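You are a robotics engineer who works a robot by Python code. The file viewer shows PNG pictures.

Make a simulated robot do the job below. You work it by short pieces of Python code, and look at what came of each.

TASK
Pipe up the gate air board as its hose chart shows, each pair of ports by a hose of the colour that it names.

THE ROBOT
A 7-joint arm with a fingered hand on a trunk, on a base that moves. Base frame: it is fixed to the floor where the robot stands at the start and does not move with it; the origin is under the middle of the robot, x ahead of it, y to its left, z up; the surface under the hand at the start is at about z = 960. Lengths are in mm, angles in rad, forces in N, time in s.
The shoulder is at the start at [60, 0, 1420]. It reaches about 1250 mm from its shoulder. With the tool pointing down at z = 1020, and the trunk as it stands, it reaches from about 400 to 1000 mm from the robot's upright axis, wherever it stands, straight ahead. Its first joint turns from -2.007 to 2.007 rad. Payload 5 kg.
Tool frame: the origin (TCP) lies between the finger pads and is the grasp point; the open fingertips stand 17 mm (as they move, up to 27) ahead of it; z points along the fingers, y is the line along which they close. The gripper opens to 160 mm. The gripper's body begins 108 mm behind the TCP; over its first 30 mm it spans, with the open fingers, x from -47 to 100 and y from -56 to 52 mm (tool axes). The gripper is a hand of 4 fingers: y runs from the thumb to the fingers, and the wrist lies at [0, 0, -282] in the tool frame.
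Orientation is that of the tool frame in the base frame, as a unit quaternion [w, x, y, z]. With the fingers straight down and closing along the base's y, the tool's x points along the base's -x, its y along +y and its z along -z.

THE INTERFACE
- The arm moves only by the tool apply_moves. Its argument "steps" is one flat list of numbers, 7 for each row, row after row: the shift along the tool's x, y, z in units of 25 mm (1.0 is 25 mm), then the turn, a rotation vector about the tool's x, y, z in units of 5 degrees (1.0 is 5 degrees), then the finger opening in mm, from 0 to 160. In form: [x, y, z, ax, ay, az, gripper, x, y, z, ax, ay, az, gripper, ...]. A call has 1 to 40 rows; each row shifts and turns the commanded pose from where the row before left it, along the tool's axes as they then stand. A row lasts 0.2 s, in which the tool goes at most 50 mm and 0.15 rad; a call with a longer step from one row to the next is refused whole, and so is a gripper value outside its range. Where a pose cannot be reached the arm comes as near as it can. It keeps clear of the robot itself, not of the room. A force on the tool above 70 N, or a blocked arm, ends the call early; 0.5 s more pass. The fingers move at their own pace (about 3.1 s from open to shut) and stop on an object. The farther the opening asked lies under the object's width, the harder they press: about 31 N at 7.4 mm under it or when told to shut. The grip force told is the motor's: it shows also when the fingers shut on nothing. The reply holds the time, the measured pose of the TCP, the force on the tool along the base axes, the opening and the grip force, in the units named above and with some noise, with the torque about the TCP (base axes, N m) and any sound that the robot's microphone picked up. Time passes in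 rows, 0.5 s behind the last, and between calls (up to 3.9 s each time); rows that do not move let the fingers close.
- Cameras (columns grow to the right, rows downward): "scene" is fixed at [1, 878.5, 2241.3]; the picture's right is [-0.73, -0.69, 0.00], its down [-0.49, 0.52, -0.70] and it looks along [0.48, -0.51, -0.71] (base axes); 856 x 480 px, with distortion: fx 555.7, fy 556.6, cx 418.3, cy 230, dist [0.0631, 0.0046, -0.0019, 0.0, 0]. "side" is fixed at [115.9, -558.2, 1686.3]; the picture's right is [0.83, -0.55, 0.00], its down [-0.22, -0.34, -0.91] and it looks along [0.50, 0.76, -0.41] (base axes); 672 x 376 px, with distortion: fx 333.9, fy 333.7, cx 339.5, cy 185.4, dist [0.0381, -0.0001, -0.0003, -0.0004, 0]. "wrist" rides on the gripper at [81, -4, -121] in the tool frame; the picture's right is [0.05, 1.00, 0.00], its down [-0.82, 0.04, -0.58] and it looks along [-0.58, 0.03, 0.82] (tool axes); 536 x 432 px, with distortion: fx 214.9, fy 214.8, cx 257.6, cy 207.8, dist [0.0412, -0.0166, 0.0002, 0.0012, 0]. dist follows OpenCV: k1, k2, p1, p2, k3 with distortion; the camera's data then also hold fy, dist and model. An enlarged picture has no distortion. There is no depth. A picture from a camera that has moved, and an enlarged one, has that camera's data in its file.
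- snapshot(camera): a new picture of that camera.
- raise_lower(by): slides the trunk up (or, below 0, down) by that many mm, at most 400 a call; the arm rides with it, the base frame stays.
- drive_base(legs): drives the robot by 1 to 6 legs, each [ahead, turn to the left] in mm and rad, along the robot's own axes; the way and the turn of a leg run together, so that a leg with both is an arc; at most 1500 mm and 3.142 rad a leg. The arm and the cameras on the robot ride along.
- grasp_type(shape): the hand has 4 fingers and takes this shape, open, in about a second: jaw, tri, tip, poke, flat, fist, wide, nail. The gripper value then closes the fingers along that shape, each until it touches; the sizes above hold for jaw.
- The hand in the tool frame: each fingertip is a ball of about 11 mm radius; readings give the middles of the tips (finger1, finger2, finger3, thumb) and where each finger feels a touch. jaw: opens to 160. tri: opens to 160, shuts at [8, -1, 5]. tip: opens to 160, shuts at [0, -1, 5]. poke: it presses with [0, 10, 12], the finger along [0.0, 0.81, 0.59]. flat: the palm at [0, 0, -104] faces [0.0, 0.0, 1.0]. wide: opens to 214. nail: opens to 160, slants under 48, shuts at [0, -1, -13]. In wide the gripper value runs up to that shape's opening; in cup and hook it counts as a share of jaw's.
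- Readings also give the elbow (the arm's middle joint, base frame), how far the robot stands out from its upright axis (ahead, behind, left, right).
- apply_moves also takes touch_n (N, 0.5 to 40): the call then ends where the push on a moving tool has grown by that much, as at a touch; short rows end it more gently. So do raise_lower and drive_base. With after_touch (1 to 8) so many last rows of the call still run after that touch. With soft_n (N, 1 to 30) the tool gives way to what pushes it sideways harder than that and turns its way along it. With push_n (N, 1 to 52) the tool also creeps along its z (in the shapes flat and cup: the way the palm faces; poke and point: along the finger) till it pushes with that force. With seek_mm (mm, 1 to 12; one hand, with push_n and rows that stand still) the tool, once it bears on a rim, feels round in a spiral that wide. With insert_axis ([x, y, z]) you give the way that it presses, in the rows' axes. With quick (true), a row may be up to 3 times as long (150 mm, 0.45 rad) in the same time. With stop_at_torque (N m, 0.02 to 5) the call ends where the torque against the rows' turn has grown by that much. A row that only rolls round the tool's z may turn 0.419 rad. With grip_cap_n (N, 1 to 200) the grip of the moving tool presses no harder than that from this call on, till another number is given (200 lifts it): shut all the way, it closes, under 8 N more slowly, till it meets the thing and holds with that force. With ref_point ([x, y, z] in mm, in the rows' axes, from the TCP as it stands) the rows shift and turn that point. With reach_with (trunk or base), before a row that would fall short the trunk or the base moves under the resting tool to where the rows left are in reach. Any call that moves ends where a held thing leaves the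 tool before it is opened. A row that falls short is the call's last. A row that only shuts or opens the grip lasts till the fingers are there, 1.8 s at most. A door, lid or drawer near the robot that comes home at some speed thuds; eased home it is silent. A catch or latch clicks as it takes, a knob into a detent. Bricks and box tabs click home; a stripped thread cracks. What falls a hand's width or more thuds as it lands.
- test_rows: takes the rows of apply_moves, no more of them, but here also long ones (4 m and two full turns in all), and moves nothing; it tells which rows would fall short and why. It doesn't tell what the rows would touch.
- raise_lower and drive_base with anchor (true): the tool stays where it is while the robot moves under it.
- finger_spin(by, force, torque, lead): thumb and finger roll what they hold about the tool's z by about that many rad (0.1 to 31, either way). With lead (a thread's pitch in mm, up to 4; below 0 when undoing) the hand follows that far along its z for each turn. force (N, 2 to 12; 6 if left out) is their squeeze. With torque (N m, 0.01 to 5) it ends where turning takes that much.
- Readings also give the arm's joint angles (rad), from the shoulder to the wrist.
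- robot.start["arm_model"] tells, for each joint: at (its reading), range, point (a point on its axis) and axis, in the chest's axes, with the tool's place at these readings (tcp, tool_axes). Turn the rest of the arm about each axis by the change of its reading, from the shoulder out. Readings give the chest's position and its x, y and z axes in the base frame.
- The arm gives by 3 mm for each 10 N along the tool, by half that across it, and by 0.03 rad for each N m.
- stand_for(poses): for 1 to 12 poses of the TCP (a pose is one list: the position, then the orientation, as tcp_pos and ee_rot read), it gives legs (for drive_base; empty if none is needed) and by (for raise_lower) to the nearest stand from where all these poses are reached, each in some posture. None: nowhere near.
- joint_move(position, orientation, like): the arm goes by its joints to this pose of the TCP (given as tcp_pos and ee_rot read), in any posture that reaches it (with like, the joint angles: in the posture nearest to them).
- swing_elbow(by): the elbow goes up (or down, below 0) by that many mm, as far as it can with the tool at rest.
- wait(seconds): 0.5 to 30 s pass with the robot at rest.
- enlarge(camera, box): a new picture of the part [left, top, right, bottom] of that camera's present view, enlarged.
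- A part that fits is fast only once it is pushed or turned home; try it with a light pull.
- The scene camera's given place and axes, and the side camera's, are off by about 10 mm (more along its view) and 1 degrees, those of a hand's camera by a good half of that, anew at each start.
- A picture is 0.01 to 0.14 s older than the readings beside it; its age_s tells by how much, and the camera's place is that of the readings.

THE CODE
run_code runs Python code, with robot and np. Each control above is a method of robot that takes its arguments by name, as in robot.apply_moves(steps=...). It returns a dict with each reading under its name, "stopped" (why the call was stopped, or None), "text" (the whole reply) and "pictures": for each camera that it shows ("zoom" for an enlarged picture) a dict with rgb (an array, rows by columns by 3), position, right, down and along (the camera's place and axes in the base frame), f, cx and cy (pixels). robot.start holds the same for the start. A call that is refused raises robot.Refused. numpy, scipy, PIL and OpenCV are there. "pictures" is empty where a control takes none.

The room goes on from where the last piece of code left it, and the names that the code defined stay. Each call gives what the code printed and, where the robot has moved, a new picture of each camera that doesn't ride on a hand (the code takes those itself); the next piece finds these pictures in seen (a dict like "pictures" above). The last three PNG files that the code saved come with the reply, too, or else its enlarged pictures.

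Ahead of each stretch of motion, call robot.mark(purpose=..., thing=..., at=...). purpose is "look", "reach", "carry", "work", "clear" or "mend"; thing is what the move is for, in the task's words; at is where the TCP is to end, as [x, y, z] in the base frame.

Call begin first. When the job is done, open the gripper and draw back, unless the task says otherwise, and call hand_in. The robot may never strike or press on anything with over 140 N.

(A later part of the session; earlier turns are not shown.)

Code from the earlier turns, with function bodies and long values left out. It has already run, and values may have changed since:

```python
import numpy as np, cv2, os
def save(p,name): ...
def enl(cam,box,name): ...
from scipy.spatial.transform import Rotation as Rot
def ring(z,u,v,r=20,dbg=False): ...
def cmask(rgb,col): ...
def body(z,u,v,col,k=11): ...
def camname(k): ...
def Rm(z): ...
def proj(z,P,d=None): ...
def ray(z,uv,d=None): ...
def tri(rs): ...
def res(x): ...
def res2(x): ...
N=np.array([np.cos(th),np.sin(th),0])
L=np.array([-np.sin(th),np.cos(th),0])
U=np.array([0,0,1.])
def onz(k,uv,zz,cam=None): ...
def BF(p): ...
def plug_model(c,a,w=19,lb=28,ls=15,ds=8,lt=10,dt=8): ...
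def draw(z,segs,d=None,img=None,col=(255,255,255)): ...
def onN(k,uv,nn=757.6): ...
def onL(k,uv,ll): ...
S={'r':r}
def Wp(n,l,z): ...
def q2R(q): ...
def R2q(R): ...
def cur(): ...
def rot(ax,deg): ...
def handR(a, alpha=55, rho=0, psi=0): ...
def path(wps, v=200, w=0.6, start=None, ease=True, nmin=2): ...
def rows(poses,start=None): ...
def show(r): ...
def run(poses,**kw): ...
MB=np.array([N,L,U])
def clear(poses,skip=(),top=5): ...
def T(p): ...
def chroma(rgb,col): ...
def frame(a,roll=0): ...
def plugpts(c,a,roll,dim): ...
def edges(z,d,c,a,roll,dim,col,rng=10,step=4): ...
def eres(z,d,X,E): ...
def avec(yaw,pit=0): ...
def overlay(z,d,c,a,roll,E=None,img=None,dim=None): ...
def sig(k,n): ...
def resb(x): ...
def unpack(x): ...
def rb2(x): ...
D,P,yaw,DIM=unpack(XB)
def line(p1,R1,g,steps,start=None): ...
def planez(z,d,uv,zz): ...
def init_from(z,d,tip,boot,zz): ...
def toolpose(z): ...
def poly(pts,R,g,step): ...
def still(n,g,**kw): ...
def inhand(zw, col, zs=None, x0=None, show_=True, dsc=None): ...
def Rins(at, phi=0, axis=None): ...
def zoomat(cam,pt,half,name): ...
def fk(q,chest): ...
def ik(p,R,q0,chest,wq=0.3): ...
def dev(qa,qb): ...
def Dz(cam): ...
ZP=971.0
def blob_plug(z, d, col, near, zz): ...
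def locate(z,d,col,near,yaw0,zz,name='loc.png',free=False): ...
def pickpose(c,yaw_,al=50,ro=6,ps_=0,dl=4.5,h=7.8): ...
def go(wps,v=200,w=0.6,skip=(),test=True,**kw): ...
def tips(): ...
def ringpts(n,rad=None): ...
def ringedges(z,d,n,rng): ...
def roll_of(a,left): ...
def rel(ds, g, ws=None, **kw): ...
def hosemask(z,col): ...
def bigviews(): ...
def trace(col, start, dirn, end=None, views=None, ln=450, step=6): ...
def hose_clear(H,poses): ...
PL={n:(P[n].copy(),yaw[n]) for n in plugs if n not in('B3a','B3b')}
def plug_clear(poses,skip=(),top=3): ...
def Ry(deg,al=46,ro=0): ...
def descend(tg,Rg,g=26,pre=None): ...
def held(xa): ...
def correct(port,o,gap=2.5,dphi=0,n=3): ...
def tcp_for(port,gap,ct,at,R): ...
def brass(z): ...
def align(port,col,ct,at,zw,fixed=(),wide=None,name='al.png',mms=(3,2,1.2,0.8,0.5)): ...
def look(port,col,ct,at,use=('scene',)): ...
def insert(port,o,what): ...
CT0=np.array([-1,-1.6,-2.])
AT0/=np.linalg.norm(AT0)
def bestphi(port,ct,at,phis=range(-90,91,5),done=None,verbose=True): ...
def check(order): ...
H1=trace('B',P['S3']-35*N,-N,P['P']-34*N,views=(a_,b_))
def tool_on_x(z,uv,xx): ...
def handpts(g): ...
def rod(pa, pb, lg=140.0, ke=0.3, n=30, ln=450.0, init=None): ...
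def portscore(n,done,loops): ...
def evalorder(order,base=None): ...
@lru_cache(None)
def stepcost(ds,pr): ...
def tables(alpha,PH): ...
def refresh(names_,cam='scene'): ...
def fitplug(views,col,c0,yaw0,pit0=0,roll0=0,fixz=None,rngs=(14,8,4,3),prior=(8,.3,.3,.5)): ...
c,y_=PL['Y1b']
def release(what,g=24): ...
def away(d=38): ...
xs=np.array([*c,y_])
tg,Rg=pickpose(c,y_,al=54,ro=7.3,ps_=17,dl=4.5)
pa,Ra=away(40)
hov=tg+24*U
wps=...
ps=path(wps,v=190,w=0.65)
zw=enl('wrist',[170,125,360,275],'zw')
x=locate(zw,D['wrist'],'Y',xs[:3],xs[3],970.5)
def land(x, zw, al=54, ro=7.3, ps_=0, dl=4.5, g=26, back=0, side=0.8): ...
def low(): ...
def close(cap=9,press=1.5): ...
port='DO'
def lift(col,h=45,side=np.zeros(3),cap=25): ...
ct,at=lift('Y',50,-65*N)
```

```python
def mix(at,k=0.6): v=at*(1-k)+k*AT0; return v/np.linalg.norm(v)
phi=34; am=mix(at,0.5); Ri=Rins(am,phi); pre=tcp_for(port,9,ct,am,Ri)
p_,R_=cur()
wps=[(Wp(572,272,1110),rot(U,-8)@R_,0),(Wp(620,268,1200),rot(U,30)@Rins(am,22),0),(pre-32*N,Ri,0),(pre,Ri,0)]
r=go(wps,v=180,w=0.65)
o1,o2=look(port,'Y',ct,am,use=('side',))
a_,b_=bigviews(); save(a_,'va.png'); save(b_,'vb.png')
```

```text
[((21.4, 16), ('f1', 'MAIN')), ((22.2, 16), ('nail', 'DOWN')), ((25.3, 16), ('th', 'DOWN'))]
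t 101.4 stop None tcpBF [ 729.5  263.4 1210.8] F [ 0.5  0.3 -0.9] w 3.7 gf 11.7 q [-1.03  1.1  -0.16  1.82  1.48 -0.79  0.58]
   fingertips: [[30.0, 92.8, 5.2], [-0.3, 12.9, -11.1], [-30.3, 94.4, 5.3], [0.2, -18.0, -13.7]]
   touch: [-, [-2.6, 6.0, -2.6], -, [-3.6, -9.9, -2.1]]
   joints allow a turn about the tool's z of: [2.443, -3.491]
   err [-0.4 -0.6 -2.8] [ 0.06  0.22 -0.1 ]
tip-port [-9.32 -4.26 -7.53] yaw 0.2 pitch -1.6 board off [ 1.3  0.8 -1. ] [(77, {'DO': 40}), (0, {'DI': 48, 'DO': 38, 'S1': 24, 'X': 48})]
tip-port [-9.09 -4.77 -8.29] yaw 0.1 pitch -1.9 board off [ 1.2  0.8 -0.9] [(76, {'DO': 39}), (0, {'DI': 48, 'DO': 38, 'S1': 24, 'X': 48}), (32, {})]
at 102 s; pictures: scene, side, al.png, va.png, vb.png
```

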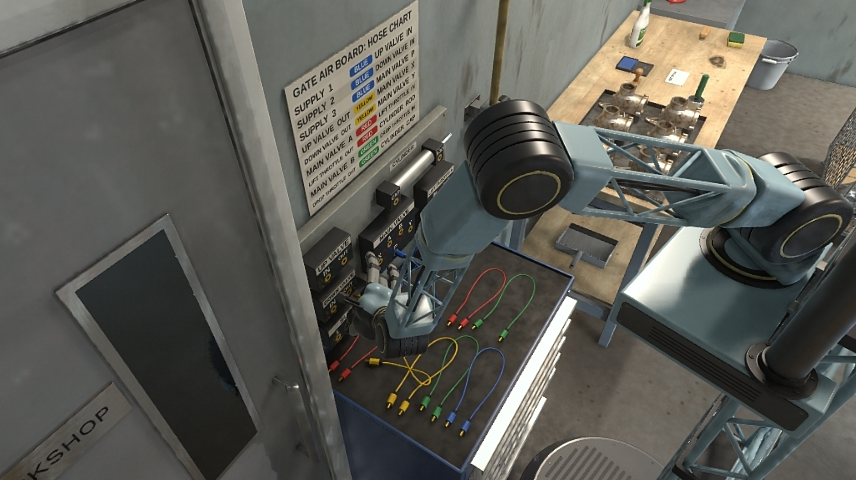

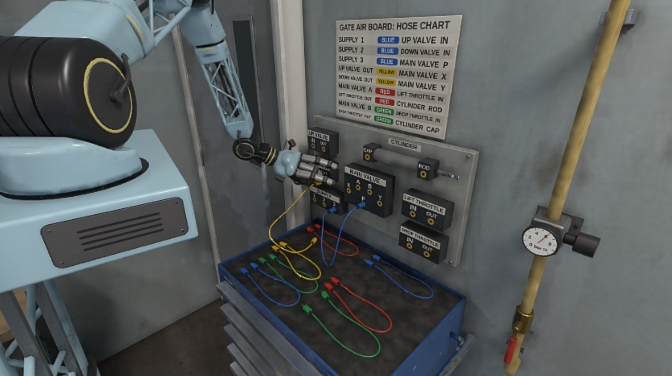

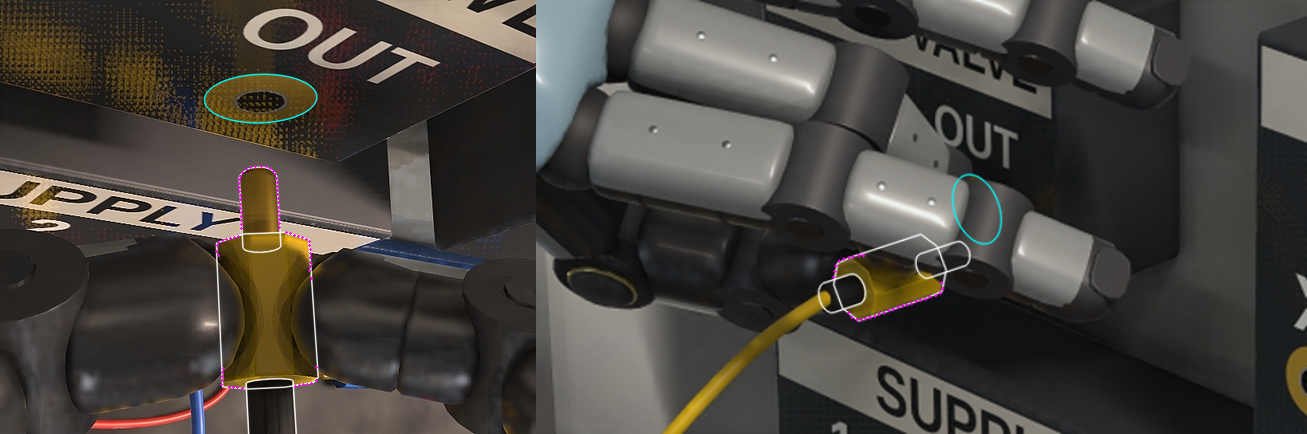

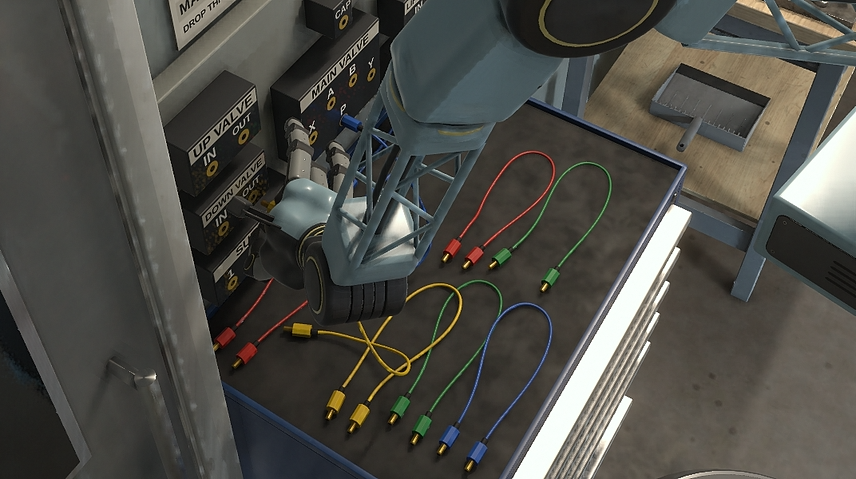

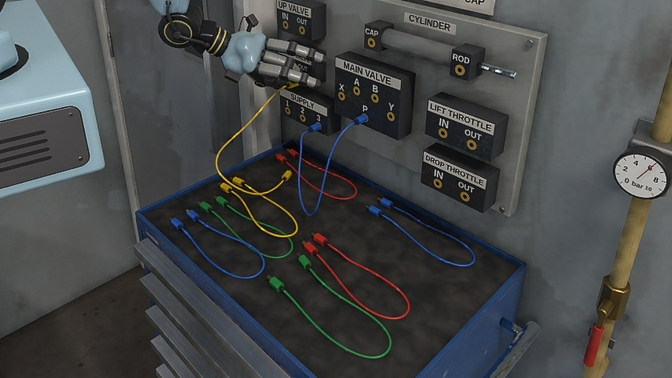

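```python
ct,at=correct(port,o2,gap=3)
o1,o2=look(port,'Y',ct,at,use=('side',))
bestphi(port,ct,at,range(25,47,3));
```

```text
held [-1.6 -0.6 -3.5] alpha 47.2 move [6.1 4.8 7.5] turn 1.9
t 102.9 stop None tcpBF [ 735.   267.9 1219.9] F [-0.1 -0.3 -0.3] w 3.7 gf 10.9 q [-1.04  1.1  -0.17  1.8   1.47 -0.82  0.6 ]
   fingertips: [[30.2, 94.1, 3.3], [-0.3, 12.9, -11.1], [-30.3, 94.4, 5.3], [0.2, -18.0, -13.7]]
   touch: [-, [-2.6, 6.4, -1.9], -, [-2.2, -10.0, -2.4]]
   joints allow a turn about the tool's z of: [2.443, -3.491]
tip-port [-2.7   0.5   0.74] yaw -0.0 pitch 0.1 board off [1.8 0.4 1.2] [(69, {'DO': 41}), (0, {'DI': 48, 'DO': 30})]
tip-port [-2.47  0.01  0.03] yaw -0.2 pitch -0.3 board off [1.6 0.5 1.5] [(71, {'DO': 41}), (0, {'DI': 48, 'DO': 31}), (29, {})]
DO 25:0f1/MAIN 28:5 31:11 34:11 37:11 40:8 43:6 46:3f1/UP
at 103 s; pictures: scene, side, al.png
```

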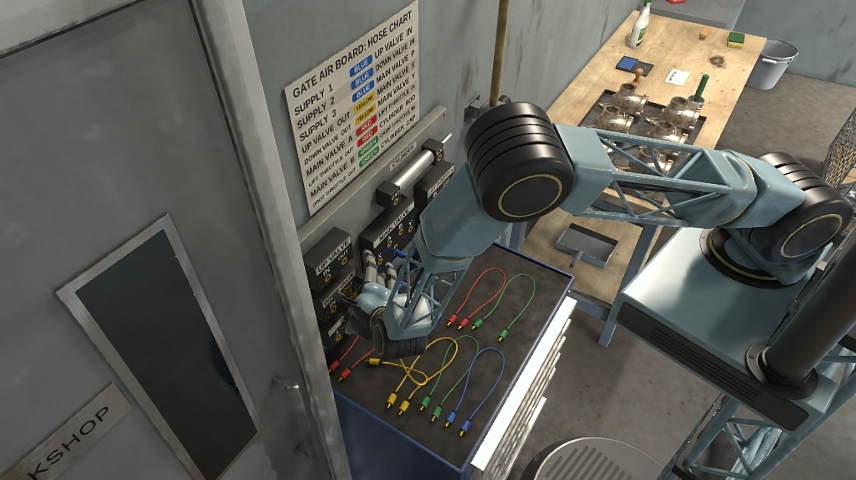

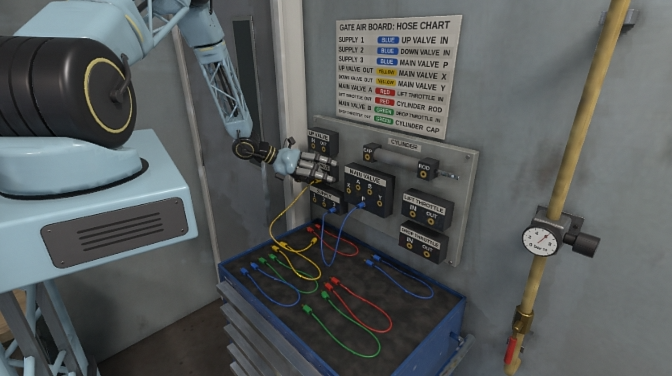

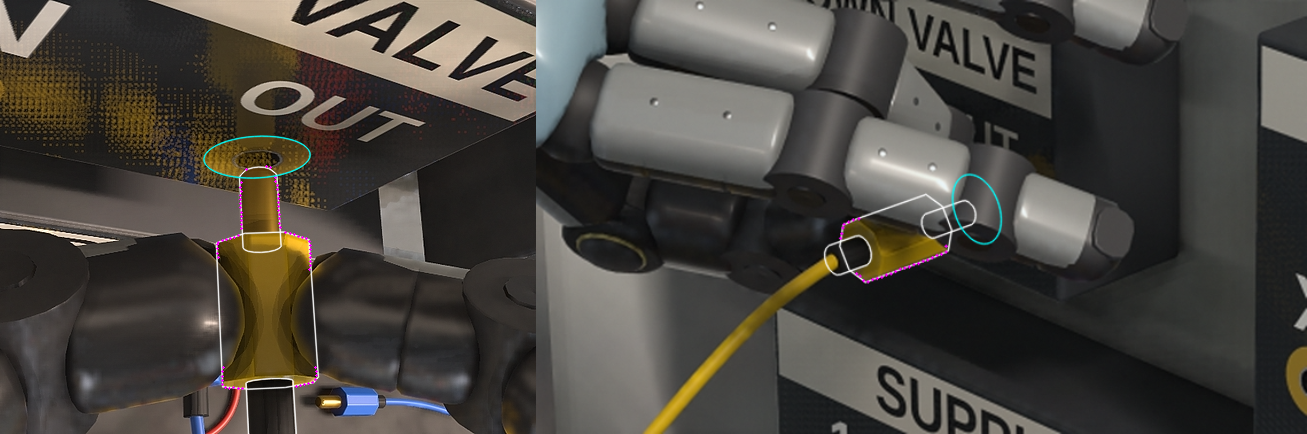

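```python
r=insert(port,o2,('yellow','DOWN VALVE OUT'))
zs=zoomat('scene',Wp(650,280,970),60,'zs')
x=locate(zs,D['scene'],'Y',Wp(690,285,971),None,ZP)
a_,b_=bigviews()
H=trace('Y',x[:3]-22*avec(x[3]),avec(x[3]+np.pi),P['DO']-34*N,views=(a_,b_)); print([BF(h).round().tolist() for h in H[::6]])
```

```text
t 104.9 stop None tcpBF [ 744.7  267.8 1218.5] F [-3.6 -0.6  0.3] w 3.1 gf 24.9 q [-1.03  1.11 -0.17  1.78  1.47 -0.81  0.57]
   fingertips: [[30.5, 95.3, 4.4], [-0.3, 12.9, -11.1], [-30.3, 94.4, 5.3], [0.0, -18.5, -11.7]]
   touch: [-, [-2.9, 5.5, -1.7], -, [-3.1, -10.1, -0.6]]
   joints allow a turn about the tool's z of: [2.443, -3.491]
depth 7.3
t 106.5 stop None tcpBF [ 754.4  268.3 1218.2] F [-16.4  -1.3   0.2] w 3.2 gf 25.0 q [-1.02  1.11 -0.17  1.76  1.48 -0.8   0.55]
   fingertips: [[30.5, 95.3, 4.4], [0.2, 13.5, -11.9], [-30.3, 94.4, 5.3], [-0.3, -18.0, -12.2]]
   touch: [-, [-4.3, 6.0, -1.7], -, [-1.0, -11.4, -1.1]]
   joints allow a turn about the tool's z of: [2.443, -3.491]
   heard: snap
depth 17.0
SNAP DO
plug [702.5 270.9 971. ] yaw 25.2 pitch -0.2 roll -8.3 inl 61 64
[[683.0, 262.0, 971.0], [649.0, 250.0, 976.0], [615.0, 246.0, 985.0], [582.0, 248.0, 1000.0], [558.0, 263.0, 1020.0], [552.0, 292.0, 1041.0], [556.0, 314.0, 1068.0], [575.0, 320.0, 1097.0], [600.0, 315.0, 1121.0], [626.0, 303.0, 1143.0], [656.0, 294.0, 1162.0], [683.0, 284.0, 1183.0], [709.0, 275.0, 1206.0]]
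at 107 s; pictures: scene, side, zs.png, loc.png, tr.png
```

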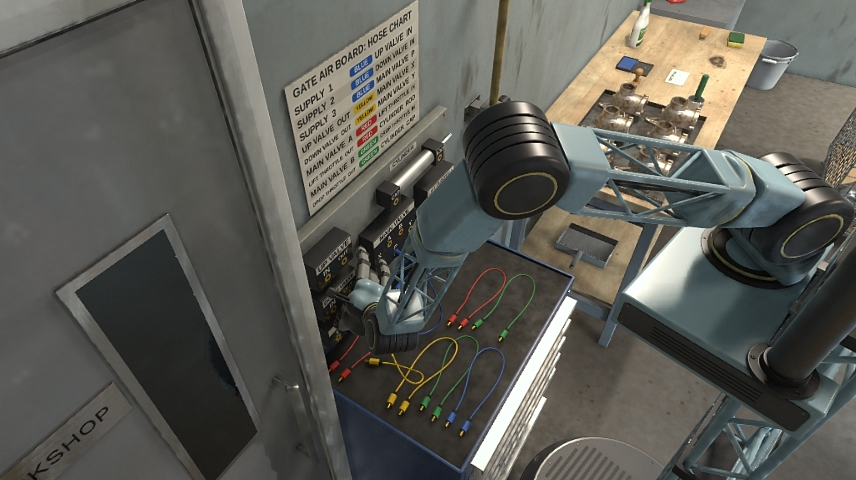

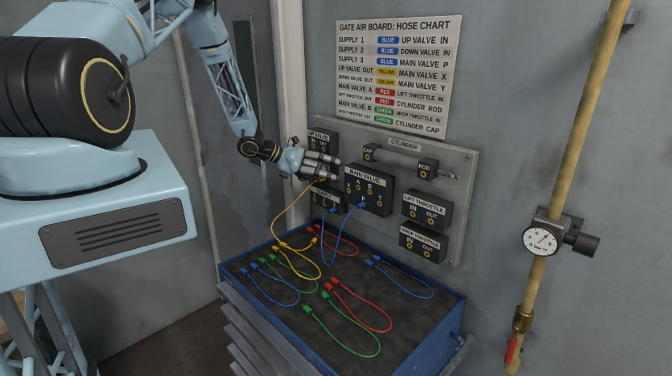

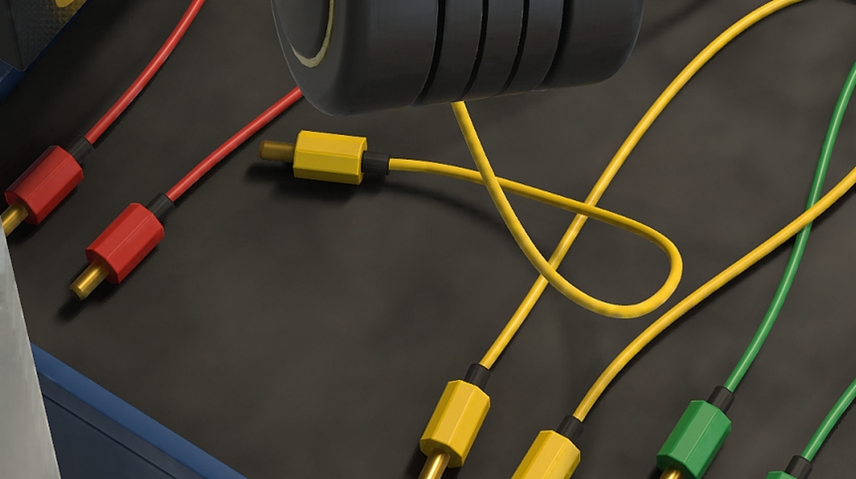

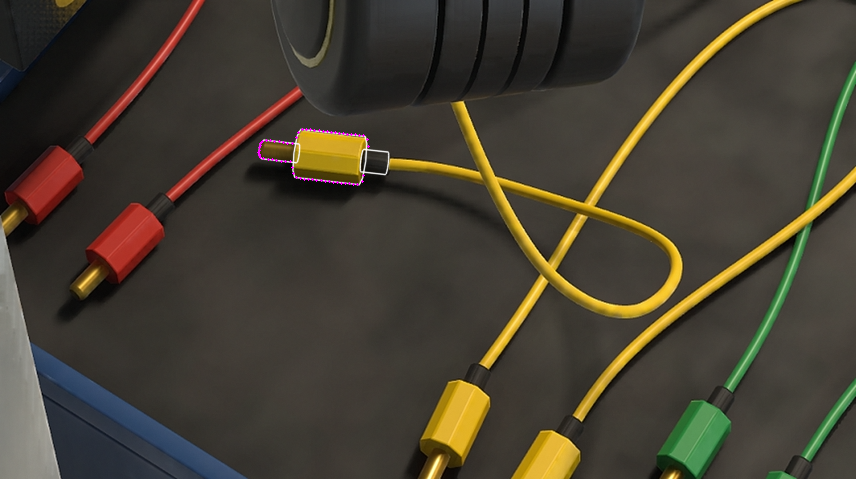

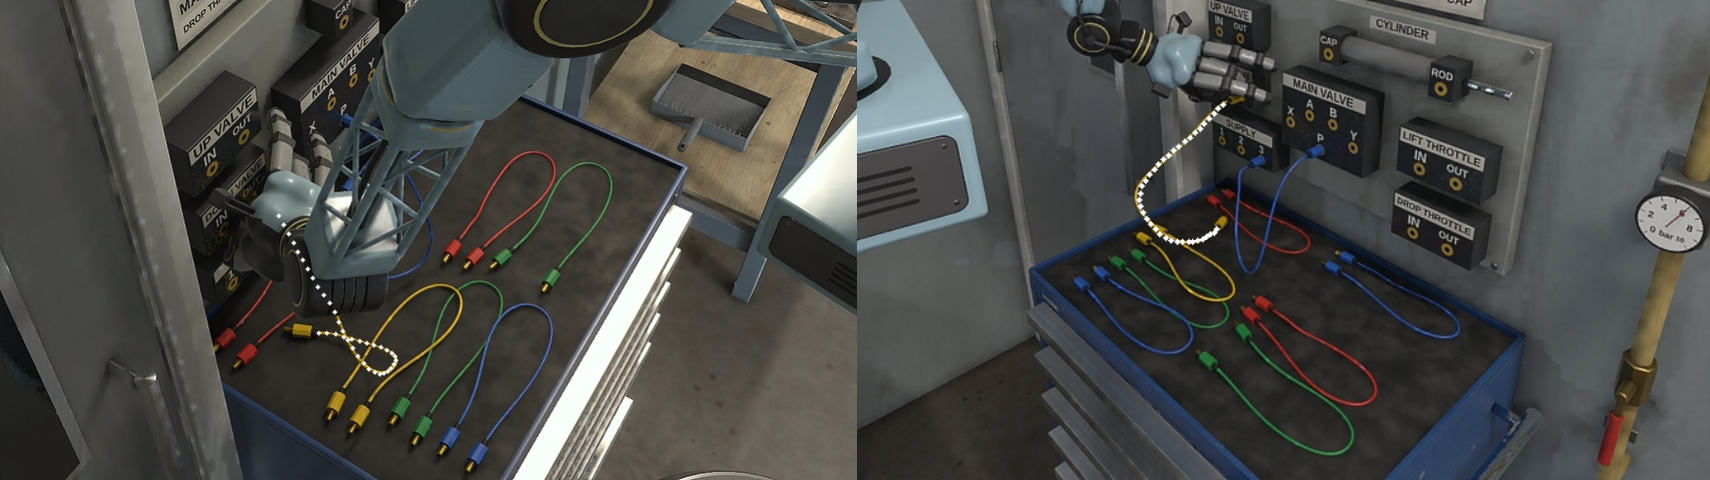

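```python
del PL['Y1a']; xs=x.copy()
for ps_ in (0,-8,-15):
    for al in (50,54):
        tg,Rg=pickpose(x[:3],x[3],al=al,ro=6.5+(al-50)*0.2,ps_=ps_,dl=5.5); print(ps_,al,hose_clear(H[5:],[(tg,Rg,26)]),plug_clear([(tg,Rg,26)]))
tg,Rg=pickpose(x[:3],x[3],al=53,ro=7.1,ps_=-12,dl=5.5); clear([(tg,Rg,26)],top=8); hov=tg+24*U; ah=avec(x[3]+np.radians(12))
pa,Ra=away(42)
wps=[(pa,Ra,26),(Wp(660,225,1255),rot(U,12)@Rins(AT0,18),26),(Wp(610,160,1150),Ry(34,50,7),26),(hov-55*ah-18*L+38*U,Rg,26),(hov,Rg,26)]
ps=path(wps,v=190,w=0.65); print(len(ps),plug_clear(ps[1:]),[ (i,hose_clear(H,[q])[0]) for i,q in enumerate(ps)]); clear(ps)
print(robot.test_rows(steps=rows(ps))['text'].split('\n')[0])
```

```text
0 50 [((0, 0, 19), 'palm'), ((33, 0, 53), 'cam'), ((37, 0, 12), 'th'), ((40, 0, 19), 'wr')] [((20.7, 0), ('th', 'Y2a')), ((46.0, 0), ('nail', 'R1b')), ((48.3, 0), ('th', 'R1b'))]
0 54 [((-5, 0, 19), 'palm'), ((30, 0, 12), 'th'), ((33, 0, 18), 'wr'), ((34, 0, 52), 'cam')] [((17.8, 0), ('th', 'Y2a')), ((43.8, 0), ('palm', 'G1a')), ((44.8, 0), ('palm', 'Y2b'))]
-8 50 [((-4, 0, 14), 'palm'), ((30, 0, 12), 'th'), ((36, 0, 53), 'cam'), ((46, 0, 0), 'f2')] [((16.3, 0), ('th', 'Y2a')), ((47.9, 0), ('nail', 'R1b')), ((48.3, 0), ('f1', 'S3'))]
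-8 54 [((-11, 0, 13), 'palm'), ((23, 0, 12), 'th'), ((37, 0, 52), 'cam'), ((44, 0, 17), 'wr')] [((13.7, 0), ('th', 'Y2a')), ((45.2, 0), ('th', 'Y2b')), ((47.9, 0), ('nail', 'R1b'))]
-15 50 [((2, 0, 13), 'palm'), ((26, 0, 9), 'th'), ((38, 0, 53), 'cam'), ((46, 0, 0), 'nail')] [((15.8, 0), ('th', 'Y2a')), ((41.6, 0), ('th', 'Y2b')), ((43.9, 0), ('f1', 'S3'))]
-15 54 [((-1, 0, 12), 'palm'), ((20, 0, 11), 'th'), ((41, 0, 52), 'cam'), ((47, 0, 0), 'nail')] [((13.2, 0), ('th', 'Y2a')), ((39.7, 0), ('th', 'Y2b')), ((48.0, 0), ('f1', 'S3'))]
[((-0.7, 0), ('f3', 'tray')), ((0.5, 0), ('nail', 'tray')), ((0.7, 0), ('th', 'tray')), ((8.5, 0), ('f2', 'tray')), ((29.6, 0), ('f1', 'wall')), ((31.8, 0), ('palm', 'tray')), ((39.3, 0), ('f1', 'rimB')), ((42.8, 0), ('f3', 'rimB'))]
17 [((20.0, 0), ('nail', 'DO')), ((24.6, 9), ('f1', 'P')), ((25.1, 0), ('f2', 'DO'))] [(0, ((13, 0, 75), 'f2')), (1, ((21, 0, 75), 'nail')), (2, ((33, 0, 72), 'nail')), (3, ((47, 0, 71), 'th')), (4, ((61, 0, 69), 'th')), (5, ((76, 0, 67), 'th')), (6, ((87, 0, 65), 'th')), (7, ((96, 0, 59), 'th')), (8, ((104, 0, 54), 'th')), (9, ((106, 0, 53), 'th')), (10, ((98, 0, 25), 'th')), (11, ((69, 0, 24), 'th')), (12, ((42, 0, 26), 'th')), (13, ((23, 0, 26), 'th')), (14, ((25, 0, 3), 'nail')), (15, ((19, 0, 21), 'palm')), (16, ((14, 0, 20), 'palm'))]
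[((6.5, 0), ('nail', 'DOWN')), ((9.5, 0), ('th', 'DOWN')), ((11.5, 0), ('f2', 'DOWN')), ((12.8, 0), ('f1', 'UP')), ((22.6, 16), ('f1', 'SUP'))]
every row is in reach
at 107 s; pictures: scene, side
```

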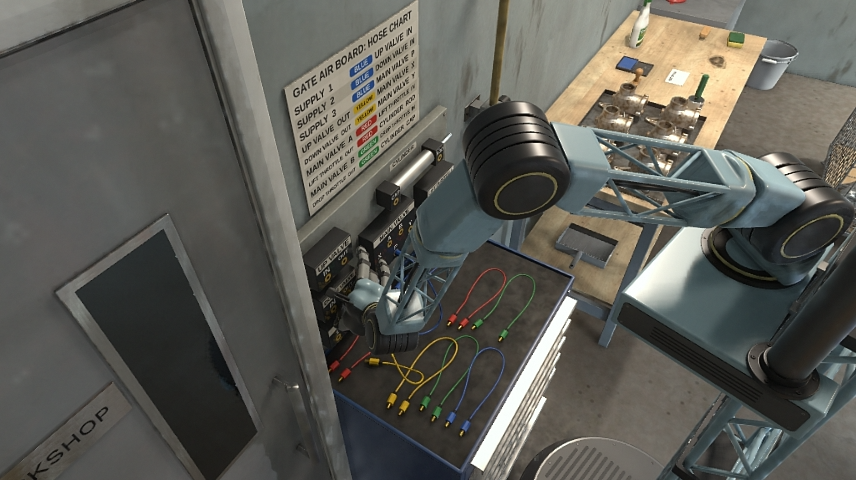

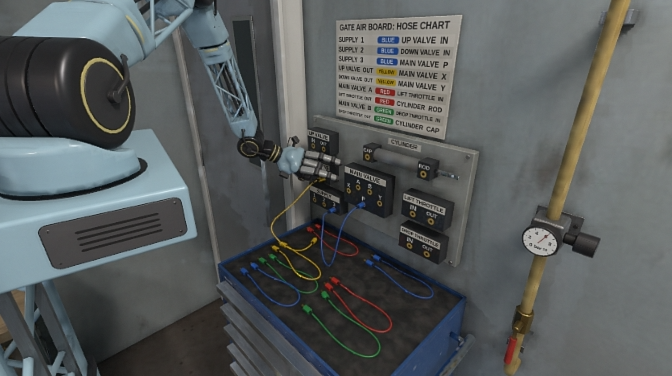

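```python
r=release('yellow plug in DOWN VALVE OUT')
tg,Rg=pickpose(xs[:3],xs[3],al=52,ro=6.9,ps_=-4,dl=5.5); hov=tg+24*U; ah=avec(xs[3]+np.radians(4)); pa,Ra=away(42)
wps=[(pa,Ra,26),(Wp(650,228,1245),rot(U,10)@Rins(AT0,18),26),(Wp(600,185,1130),Ry(28,49,7),26),(hov-52*ah-18*L+34*U,Rg,26),(hov,Rg,26)]
print(hose_clear(H,path(wps)[3:]))
robot.mark(purpose='reach',thing='other plug of the yellow hose',at=tg.round().tolist())
r=go(wps,v=190,w=0.65)
zw=enl('wrist',[170,125,360,275],'zw'); os.remove('zw.png')
x=locate(zw,D['wrist'],'Y',xs[:3],xs[3],970.5); tips()
a_,b_=bigviews(); save(a_,'va.png'); save(b_,'vb.png')
```

```text
t 108.7 stop None tcpBF [ 751.8  266.2 1218. ] F [-0.6 -0.1  0.1] w 24.4 gf 0.1 q [-1.02  1.11 -0.17  1.77  1.47 -0.81  0.56]
   fingertips: [[29.5, 124.9, -16.0], [0.2, 23.1, -11.7], [-30.0, 123.5, -13.6], [-0.5, -24.9, -14.1]]
   joints allow a turn about the tool's z of: [2.443, -3.491]
[((11, 12, 22), 'palm'), ((18, 12, 59), 'cam'), ((20, 11, 0), 'nail'), ((22, 9, 28), 'th')]
[((8.3, 0), ('nail', 'DOWN')), ((11.2, 0), ('th', 'DOWN')), ((14.7, 0), ('f2', 'DOWN'))]
t 112.3 stop None tcpBF [707.  273.7 992.1] F [0.5 0.5 0.4] w 25.4 gf 0.0 q [-0.58  1.44  0.03  1.83 -0.   -1.04  1.38]
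   fingertips: [[30.1, 124.2, -13.8], [0.7, 24.0, -11.7], [-30.0, 125.0, -14.4], [-0.4, -25.9, -14.2]]
   joints allow a turn about the tool's z of: [2.618, -2.094]
   err [-0.5  3.  -0.4] [ 0.3  -0.07 -0.13]
plug [704.8 273.1 970.6] yaw 24.2 pitch -0.0 roll 1.9 inl 74 80
tips [[771.5, 172.7, 1038.7], [710.4, 249.4, 1002.6], [741.9, 149.2, 991.9], [684.0, 291.5, 997.4]]
at 113 s; pictures: scene, side, loc.png, va.png, vb.png
```

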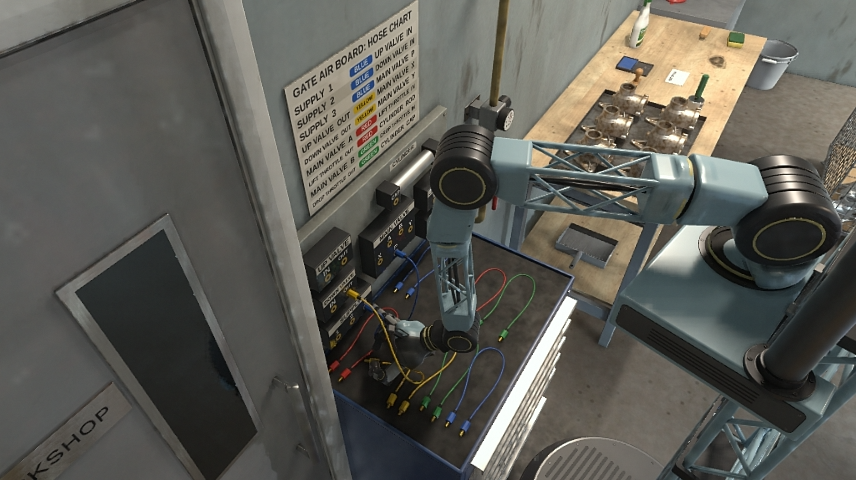

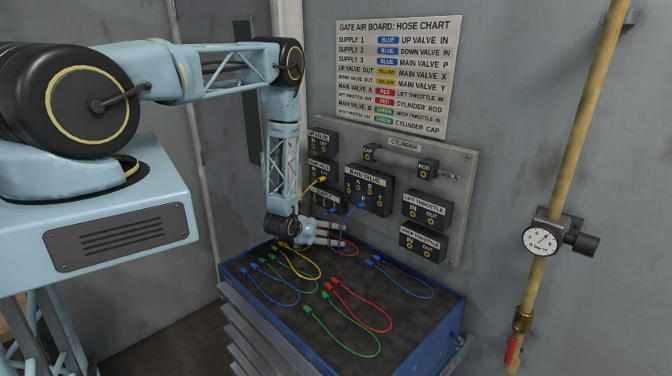

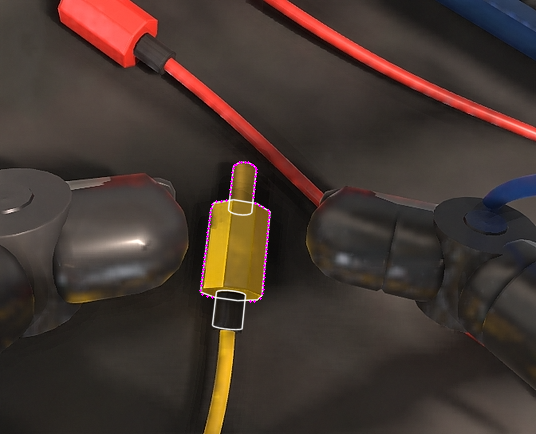

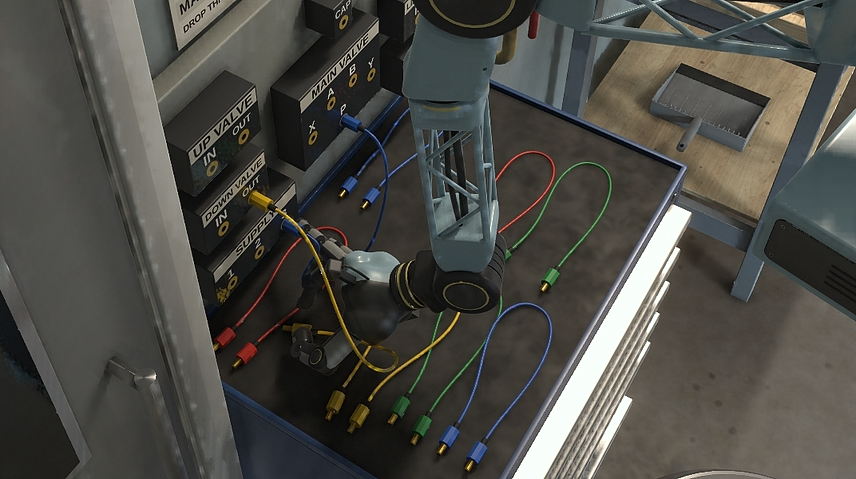

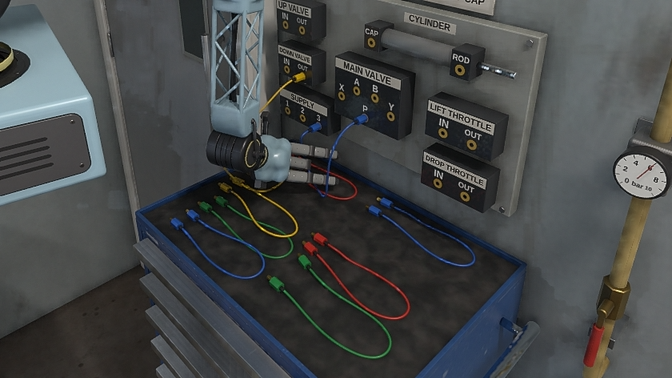

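```python
zw2=enl('wrist',[280,110,480,280],'zw2'); zoomat('side',Wp(700,190,1020),40,'zd');
```

```text
at 113 s; pictures: zw2.png, zd.png
```

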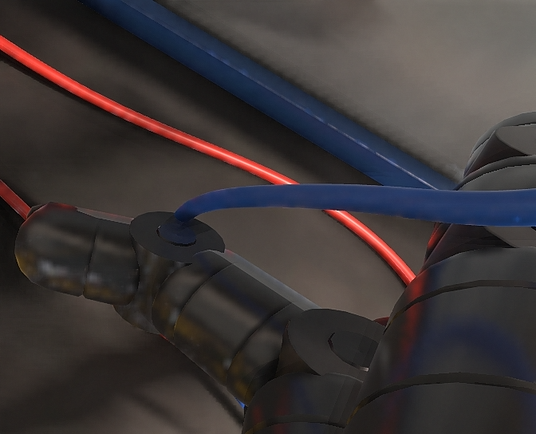

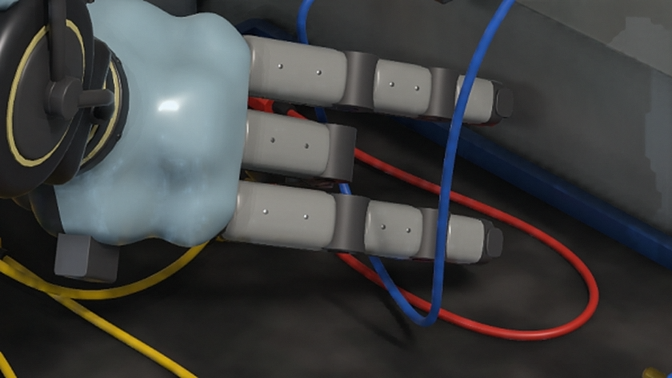

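```python
r=land(x,zw,al=52,ro=6.9,ps_=-3,dl=5.5,side=1.5)
enl('wrist',[190,135,340,255],'zw0'); print(low())
if low()<978:
    r=close(); enl('wrist',[190,135,340,255],'zw')
```

```text
shift [ 2.5 -1.9  0. ] h 23.7 turn 1.9
t 115.4 stop stopped in row 9: the force on the tool changed by as much as was asked; the commanded pose now lies on the row's line, as far along as the tool got tcpBF [708.8 270.9 967.3] F [-0.3 -0.4  2. ] w 26.0 gf 0.0 q [-0.58  1.49  0.04  1.77  0.04 -1.03  1.37]
   fingertips: [[30.1, 124.2, -13.8], [0.3, 23.3, -12.5], [-30.0, 125.0, -14.4], [-0.4, -25.9, -14.2]]
   touch: [-, -, [-38.2, 124.7, -9.1], [-8.4, -26.7, -1.7]]
   joints allow a turn about the tool's z of: [2.443, -1.92]
   stopped in row 9: the force on the tool changed by as much as was asked; the commanded pose now lies on the row's line, as far along as the tool got
tips [[770.1, 168.5, 1015.1], [710.4, 246.8, 978.2], [739.7, 145.3, 968.7], [686.5, 289.5, 972.4]]
975.2991645558991
t 117.5 stop None tcpBF [708.4 268.2 966.2] F [ 0.3 -2.4  6. ] w 9.1 gf 8.8 q [-0.59  1.49  0.04  1.78  0.06 -1.03  1.36]
   mean force: [-0.2, -1.97, 4.89]
   fingertips: [[29.8, 106.1, 0.0], [-0.1, 12.5, -12.3], [-29.7, 120.6, -11.8], [-0.1, -19.0, -13.6]]
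   touch: [-, [-1.3, 5.9, -6.2], [-36.9, 120.3, -7.1], [-2.9, -9.6, -10.0]]
   joints allow a turn about the tool's z of: [2.443, -1.92]
tips [[771.2, 186.0, 1004.2], [704.9, 253.7, 975.4], [739.1, 147.3, 967.3], [689.8, 281.1, 971.8]]
at 118 s; pictures: scene, side, zw0.png, zw.png
```

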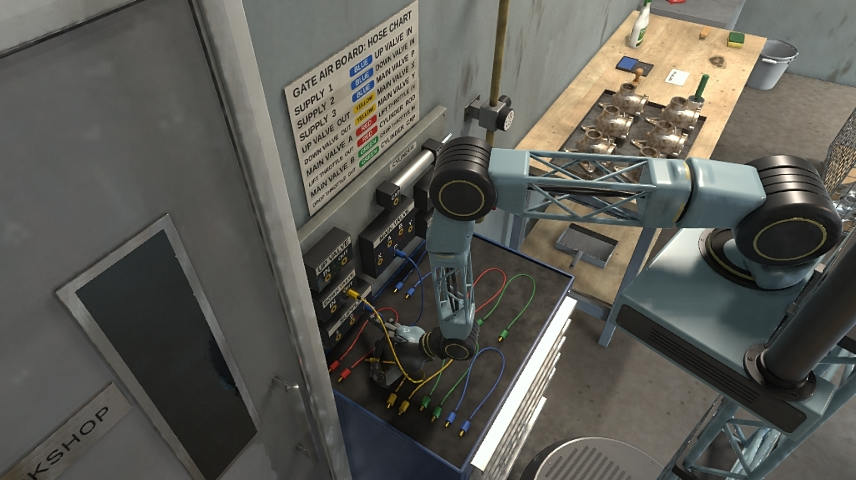

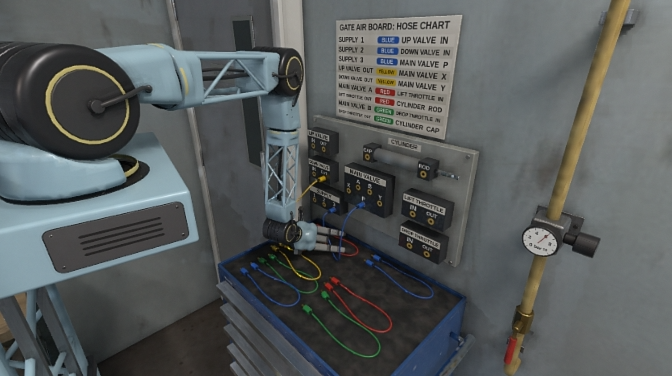

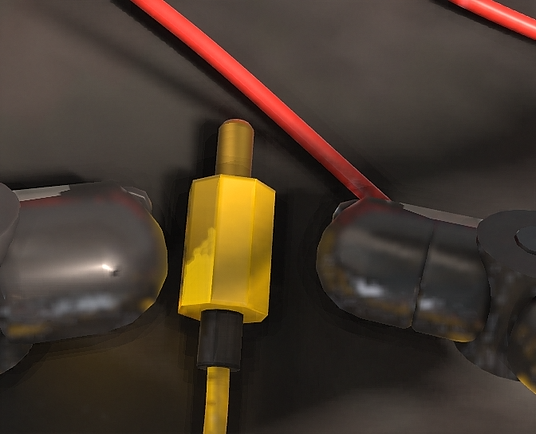

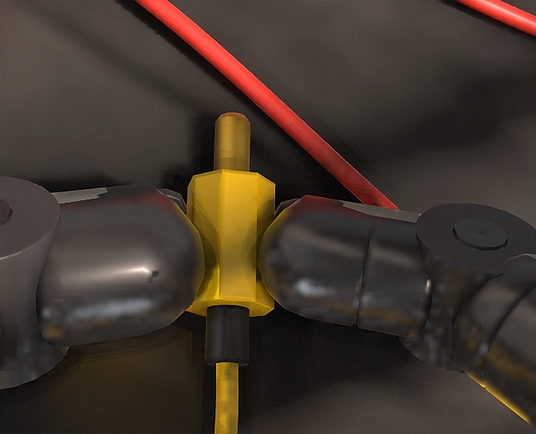

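```python
port='Y'
robot.mark(purpose='carry',thing='other plug of the yellow hose, to MAIN VALVE Y',at=(P[port]-8*N).round().tolist())
ct,at=lift('Y',55,-50*ah-12*L)
bestphi(port,ct,mix(at,0.5),range(-93,-60,3))
phi=-80; am=mix(at,0.5); Ri=Rins(am,phi); pre=tcp_for(port,9,ct,am,Ri)
wps=[(Wp(625,165,1120),rot(U,15)@Rins(am,-18),0),(Wp(660,45,1200),rot(U,3)@Rins(am,-65),0),(pre-28*N,Ri,0),(pre,Ri,0)]
print(plug_clear(path(wps)))
r=go(wps,v=180,w=0.65)
o1,o2=look(port,'Y',ct,am)
```

```text
t 119.0 stop None tcpBF [ 664.9  234.1 1020.4] F [0.1 0.6 0.3] w 5.8 gf 11.5 q [-0.55  1.39  0.03  2.    0.   -1.15  1.38]
   fingertips: [[30.3, 104.2, -0.2], [0.1, 13.4, -11.2], [-30.9, 94.7, 4.2], [0.2, -18.2, -14.2]]
   touch: [-, [-0.9, 6.9, -4.2], -, [-3.7, -10.3, -5.8]]
   joints allow a turn about the tool's z of: [2.793, -2.269]
in hand c [ 1.4 -0.5 -5.3] alpha 50.7 side -1.2 sd [0.1 0.  0.2] [0.1 0.3] off [0. 0. 0.] n 113 0
Y -93:15 -90:15 -87:15 -84:15 -81:15 -78:14 -75:10 -72:5 -69:1f1/DROP
[((57.2, 16), ('nail', 'P')), ((60.5, 16), ('f2', 'P')), ((61.5, 0), ('f1', 'S3'))]
[((24.4, 15), ('nail', 'MAIN')), ((27.9, 15), ('th', 'MAIN')), ((28.3, 15), ('f2', 'MAIN'))]
t 122.9 stop None tcpBF [ 728.6    9.4 1204.7] F [-0.3  0.4 -0.3] w 3.0 gf 10.7 q [ 0.46  1.34  0.31  1.93 -1.28 -1.17  2.84]
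   fingertips: [[29.5, 91.9, 5.1], [-0.2, 13.9, -9.5], [-30.6, 93.5, 6.0], [-0.3, -17.7, -12.7]]
   touch: [-, [-2.7, 5.4, -1.3], -, [-2.2, -10.0, -2.1]]
   joints allow a turn about the tool's z of: [0.175, -6.283]
   err [ 0.7 -1.8  1.2] [ 0.22  0.11 -0.02]
tip-port [-7.54  2.88  1.79] yaw -4.4 pitch 0.6 board off [ 3.5 -4.5 -3.1] [(79, {'B': 48, 'Y': 48}), (0, {'B': 48, 'Y': 48})]
tip-port [-7.76  2.26  1.92] yaw -4.3 pitch 0.5 board off [ 3.6 -4.4 -3.2] [(77, {'B': 48, 'Y': 48}), (0, {'B': 48, 'Y': 48}), (81, {})]
at 123 s; pictures: scene, side, ih.png, al.png
```

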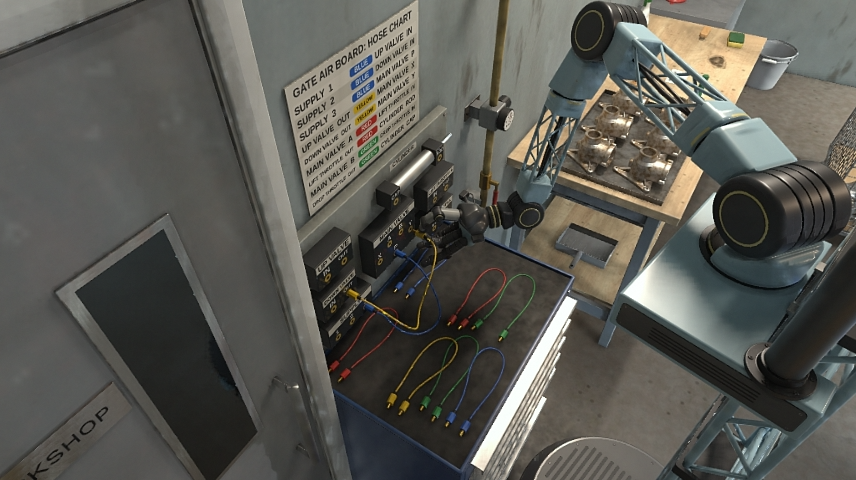

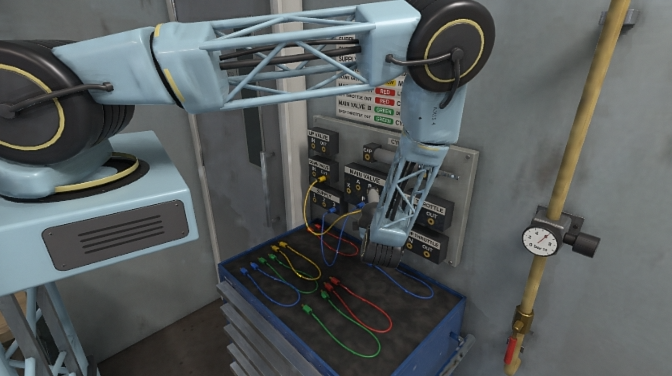

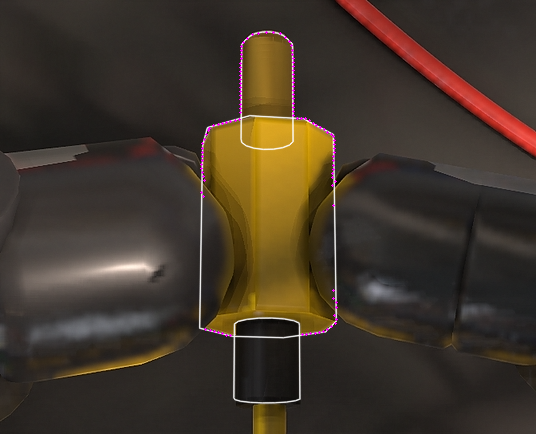

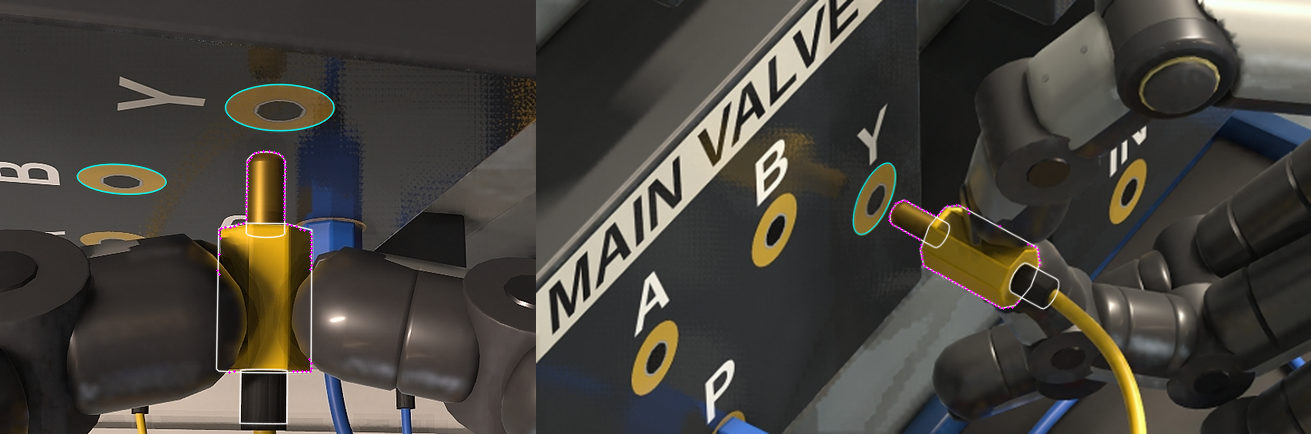

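```python
def finish(port,col,o,what,use=('scene',),dphi=0):
    ct,at=correct(port,o,gap=3,dphi=dphi)
    o1,o2=look(port,col,ct,at,use=use)
    ang=np.degrees(np.arccos(o2[1]@N))
    if np.linalg.norm(o2[0][1:])>3 or ang>2.5 or np.linalg.norm((o1[0]-o2[0])[1:])>1.6 or not -6<o2[0][0]<-0.8: print('NOT INSERTED'); return o1,o2
    insert(port,o2,what); return o1,o2
o1,o2=finish(port,'Y',o2,('yellow','MAIN VALVE Y'))
```

```text
held [-0.1 -0.9 -2. ] alpha 41.7 move [ 4.6 -4.1 -1.7] turn 4.3
t 124.5 stop None tcpBF [ 733.1    4.5 1202.6] F [ 0.1 -0.1  0.1] w 3.4 gf 11.6 q [ 0.45  1.34  0.29  1.87 -1.38 -1.16  2.92]
   fingertips: [[30.2, 93.6, 5.0], [-0.2, 13.9, -9.5], [-30.4, 92.7, 5.2], [-0.3, -17.7, -12.7]]
   touch: [-, [-2.3, 5.6, -2.0], -, [-1.5, -9.4, -1.6]]
   joints allow a turn about the tool's z of: [0.0, -6.283]
tip-port [-3.46 -0.86 -0.36] yaw -1.2 pitch 0.0 board off [ 4.5 -3.8 -3.6] [(74, {'B': 48, 'Y': 43}), (0, {'B': 48, 'Y': 42})]
tip-port [-3.69 -1.2  -0.32] yaw -0.9 pitch 0.1 board off [ 4.8 -3.3 -3.7] [(75, {'B': 48, 'Y': 43}), (0, {'B': 48, 'Y': 42}), (76, {})]
t 126.5 stop None tcpBF [ 743.     6.6 1203.5] F [-2.2 -0.4  1. ] w 3.4 gf 25.1 q [ 0.44  1.34  0.3   1.85 -1.38 -1.16  2.94]
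   fingertips: [[29.8, 95.1, 4.3], [-0.2, 13.9, -9.5], [-30.0, 93.6, 5.1], [-0.3, -17.7, -12.7]]
   touch: [-, [-3.4, 5.6, -0.5], -, [-0.8, -10.4, -0.8]]
   joints allow a turn about the tool's z of: [0.0, -6.283]
depth 6.2
t 128.2 stop None tcpBF [ 751.8    7.4 1203.2] F [-19.1   1.    1. ] w 3.5 gf 25.2 q [ 0.44  1.34  0.3   1.82 -1.38 -1.15  2.97]
   fingertips: [[29.8, 95.1, 4.3], [0.1, 12.9, -10.4], [-30.0, 93.6, 5.1], [-0.3, -17.7, -12.7]]
   touch: [-, [-2.3, 6.0, -1.2], -, [-1.8, -9.5, -1.3]]
   joints allow a turn about the tool's z of: [0.0, -6.283]
   heard: snap
depth 15.0
SNAP Y
at 128 s; pictures: scene, side, al.png, zw.png
```

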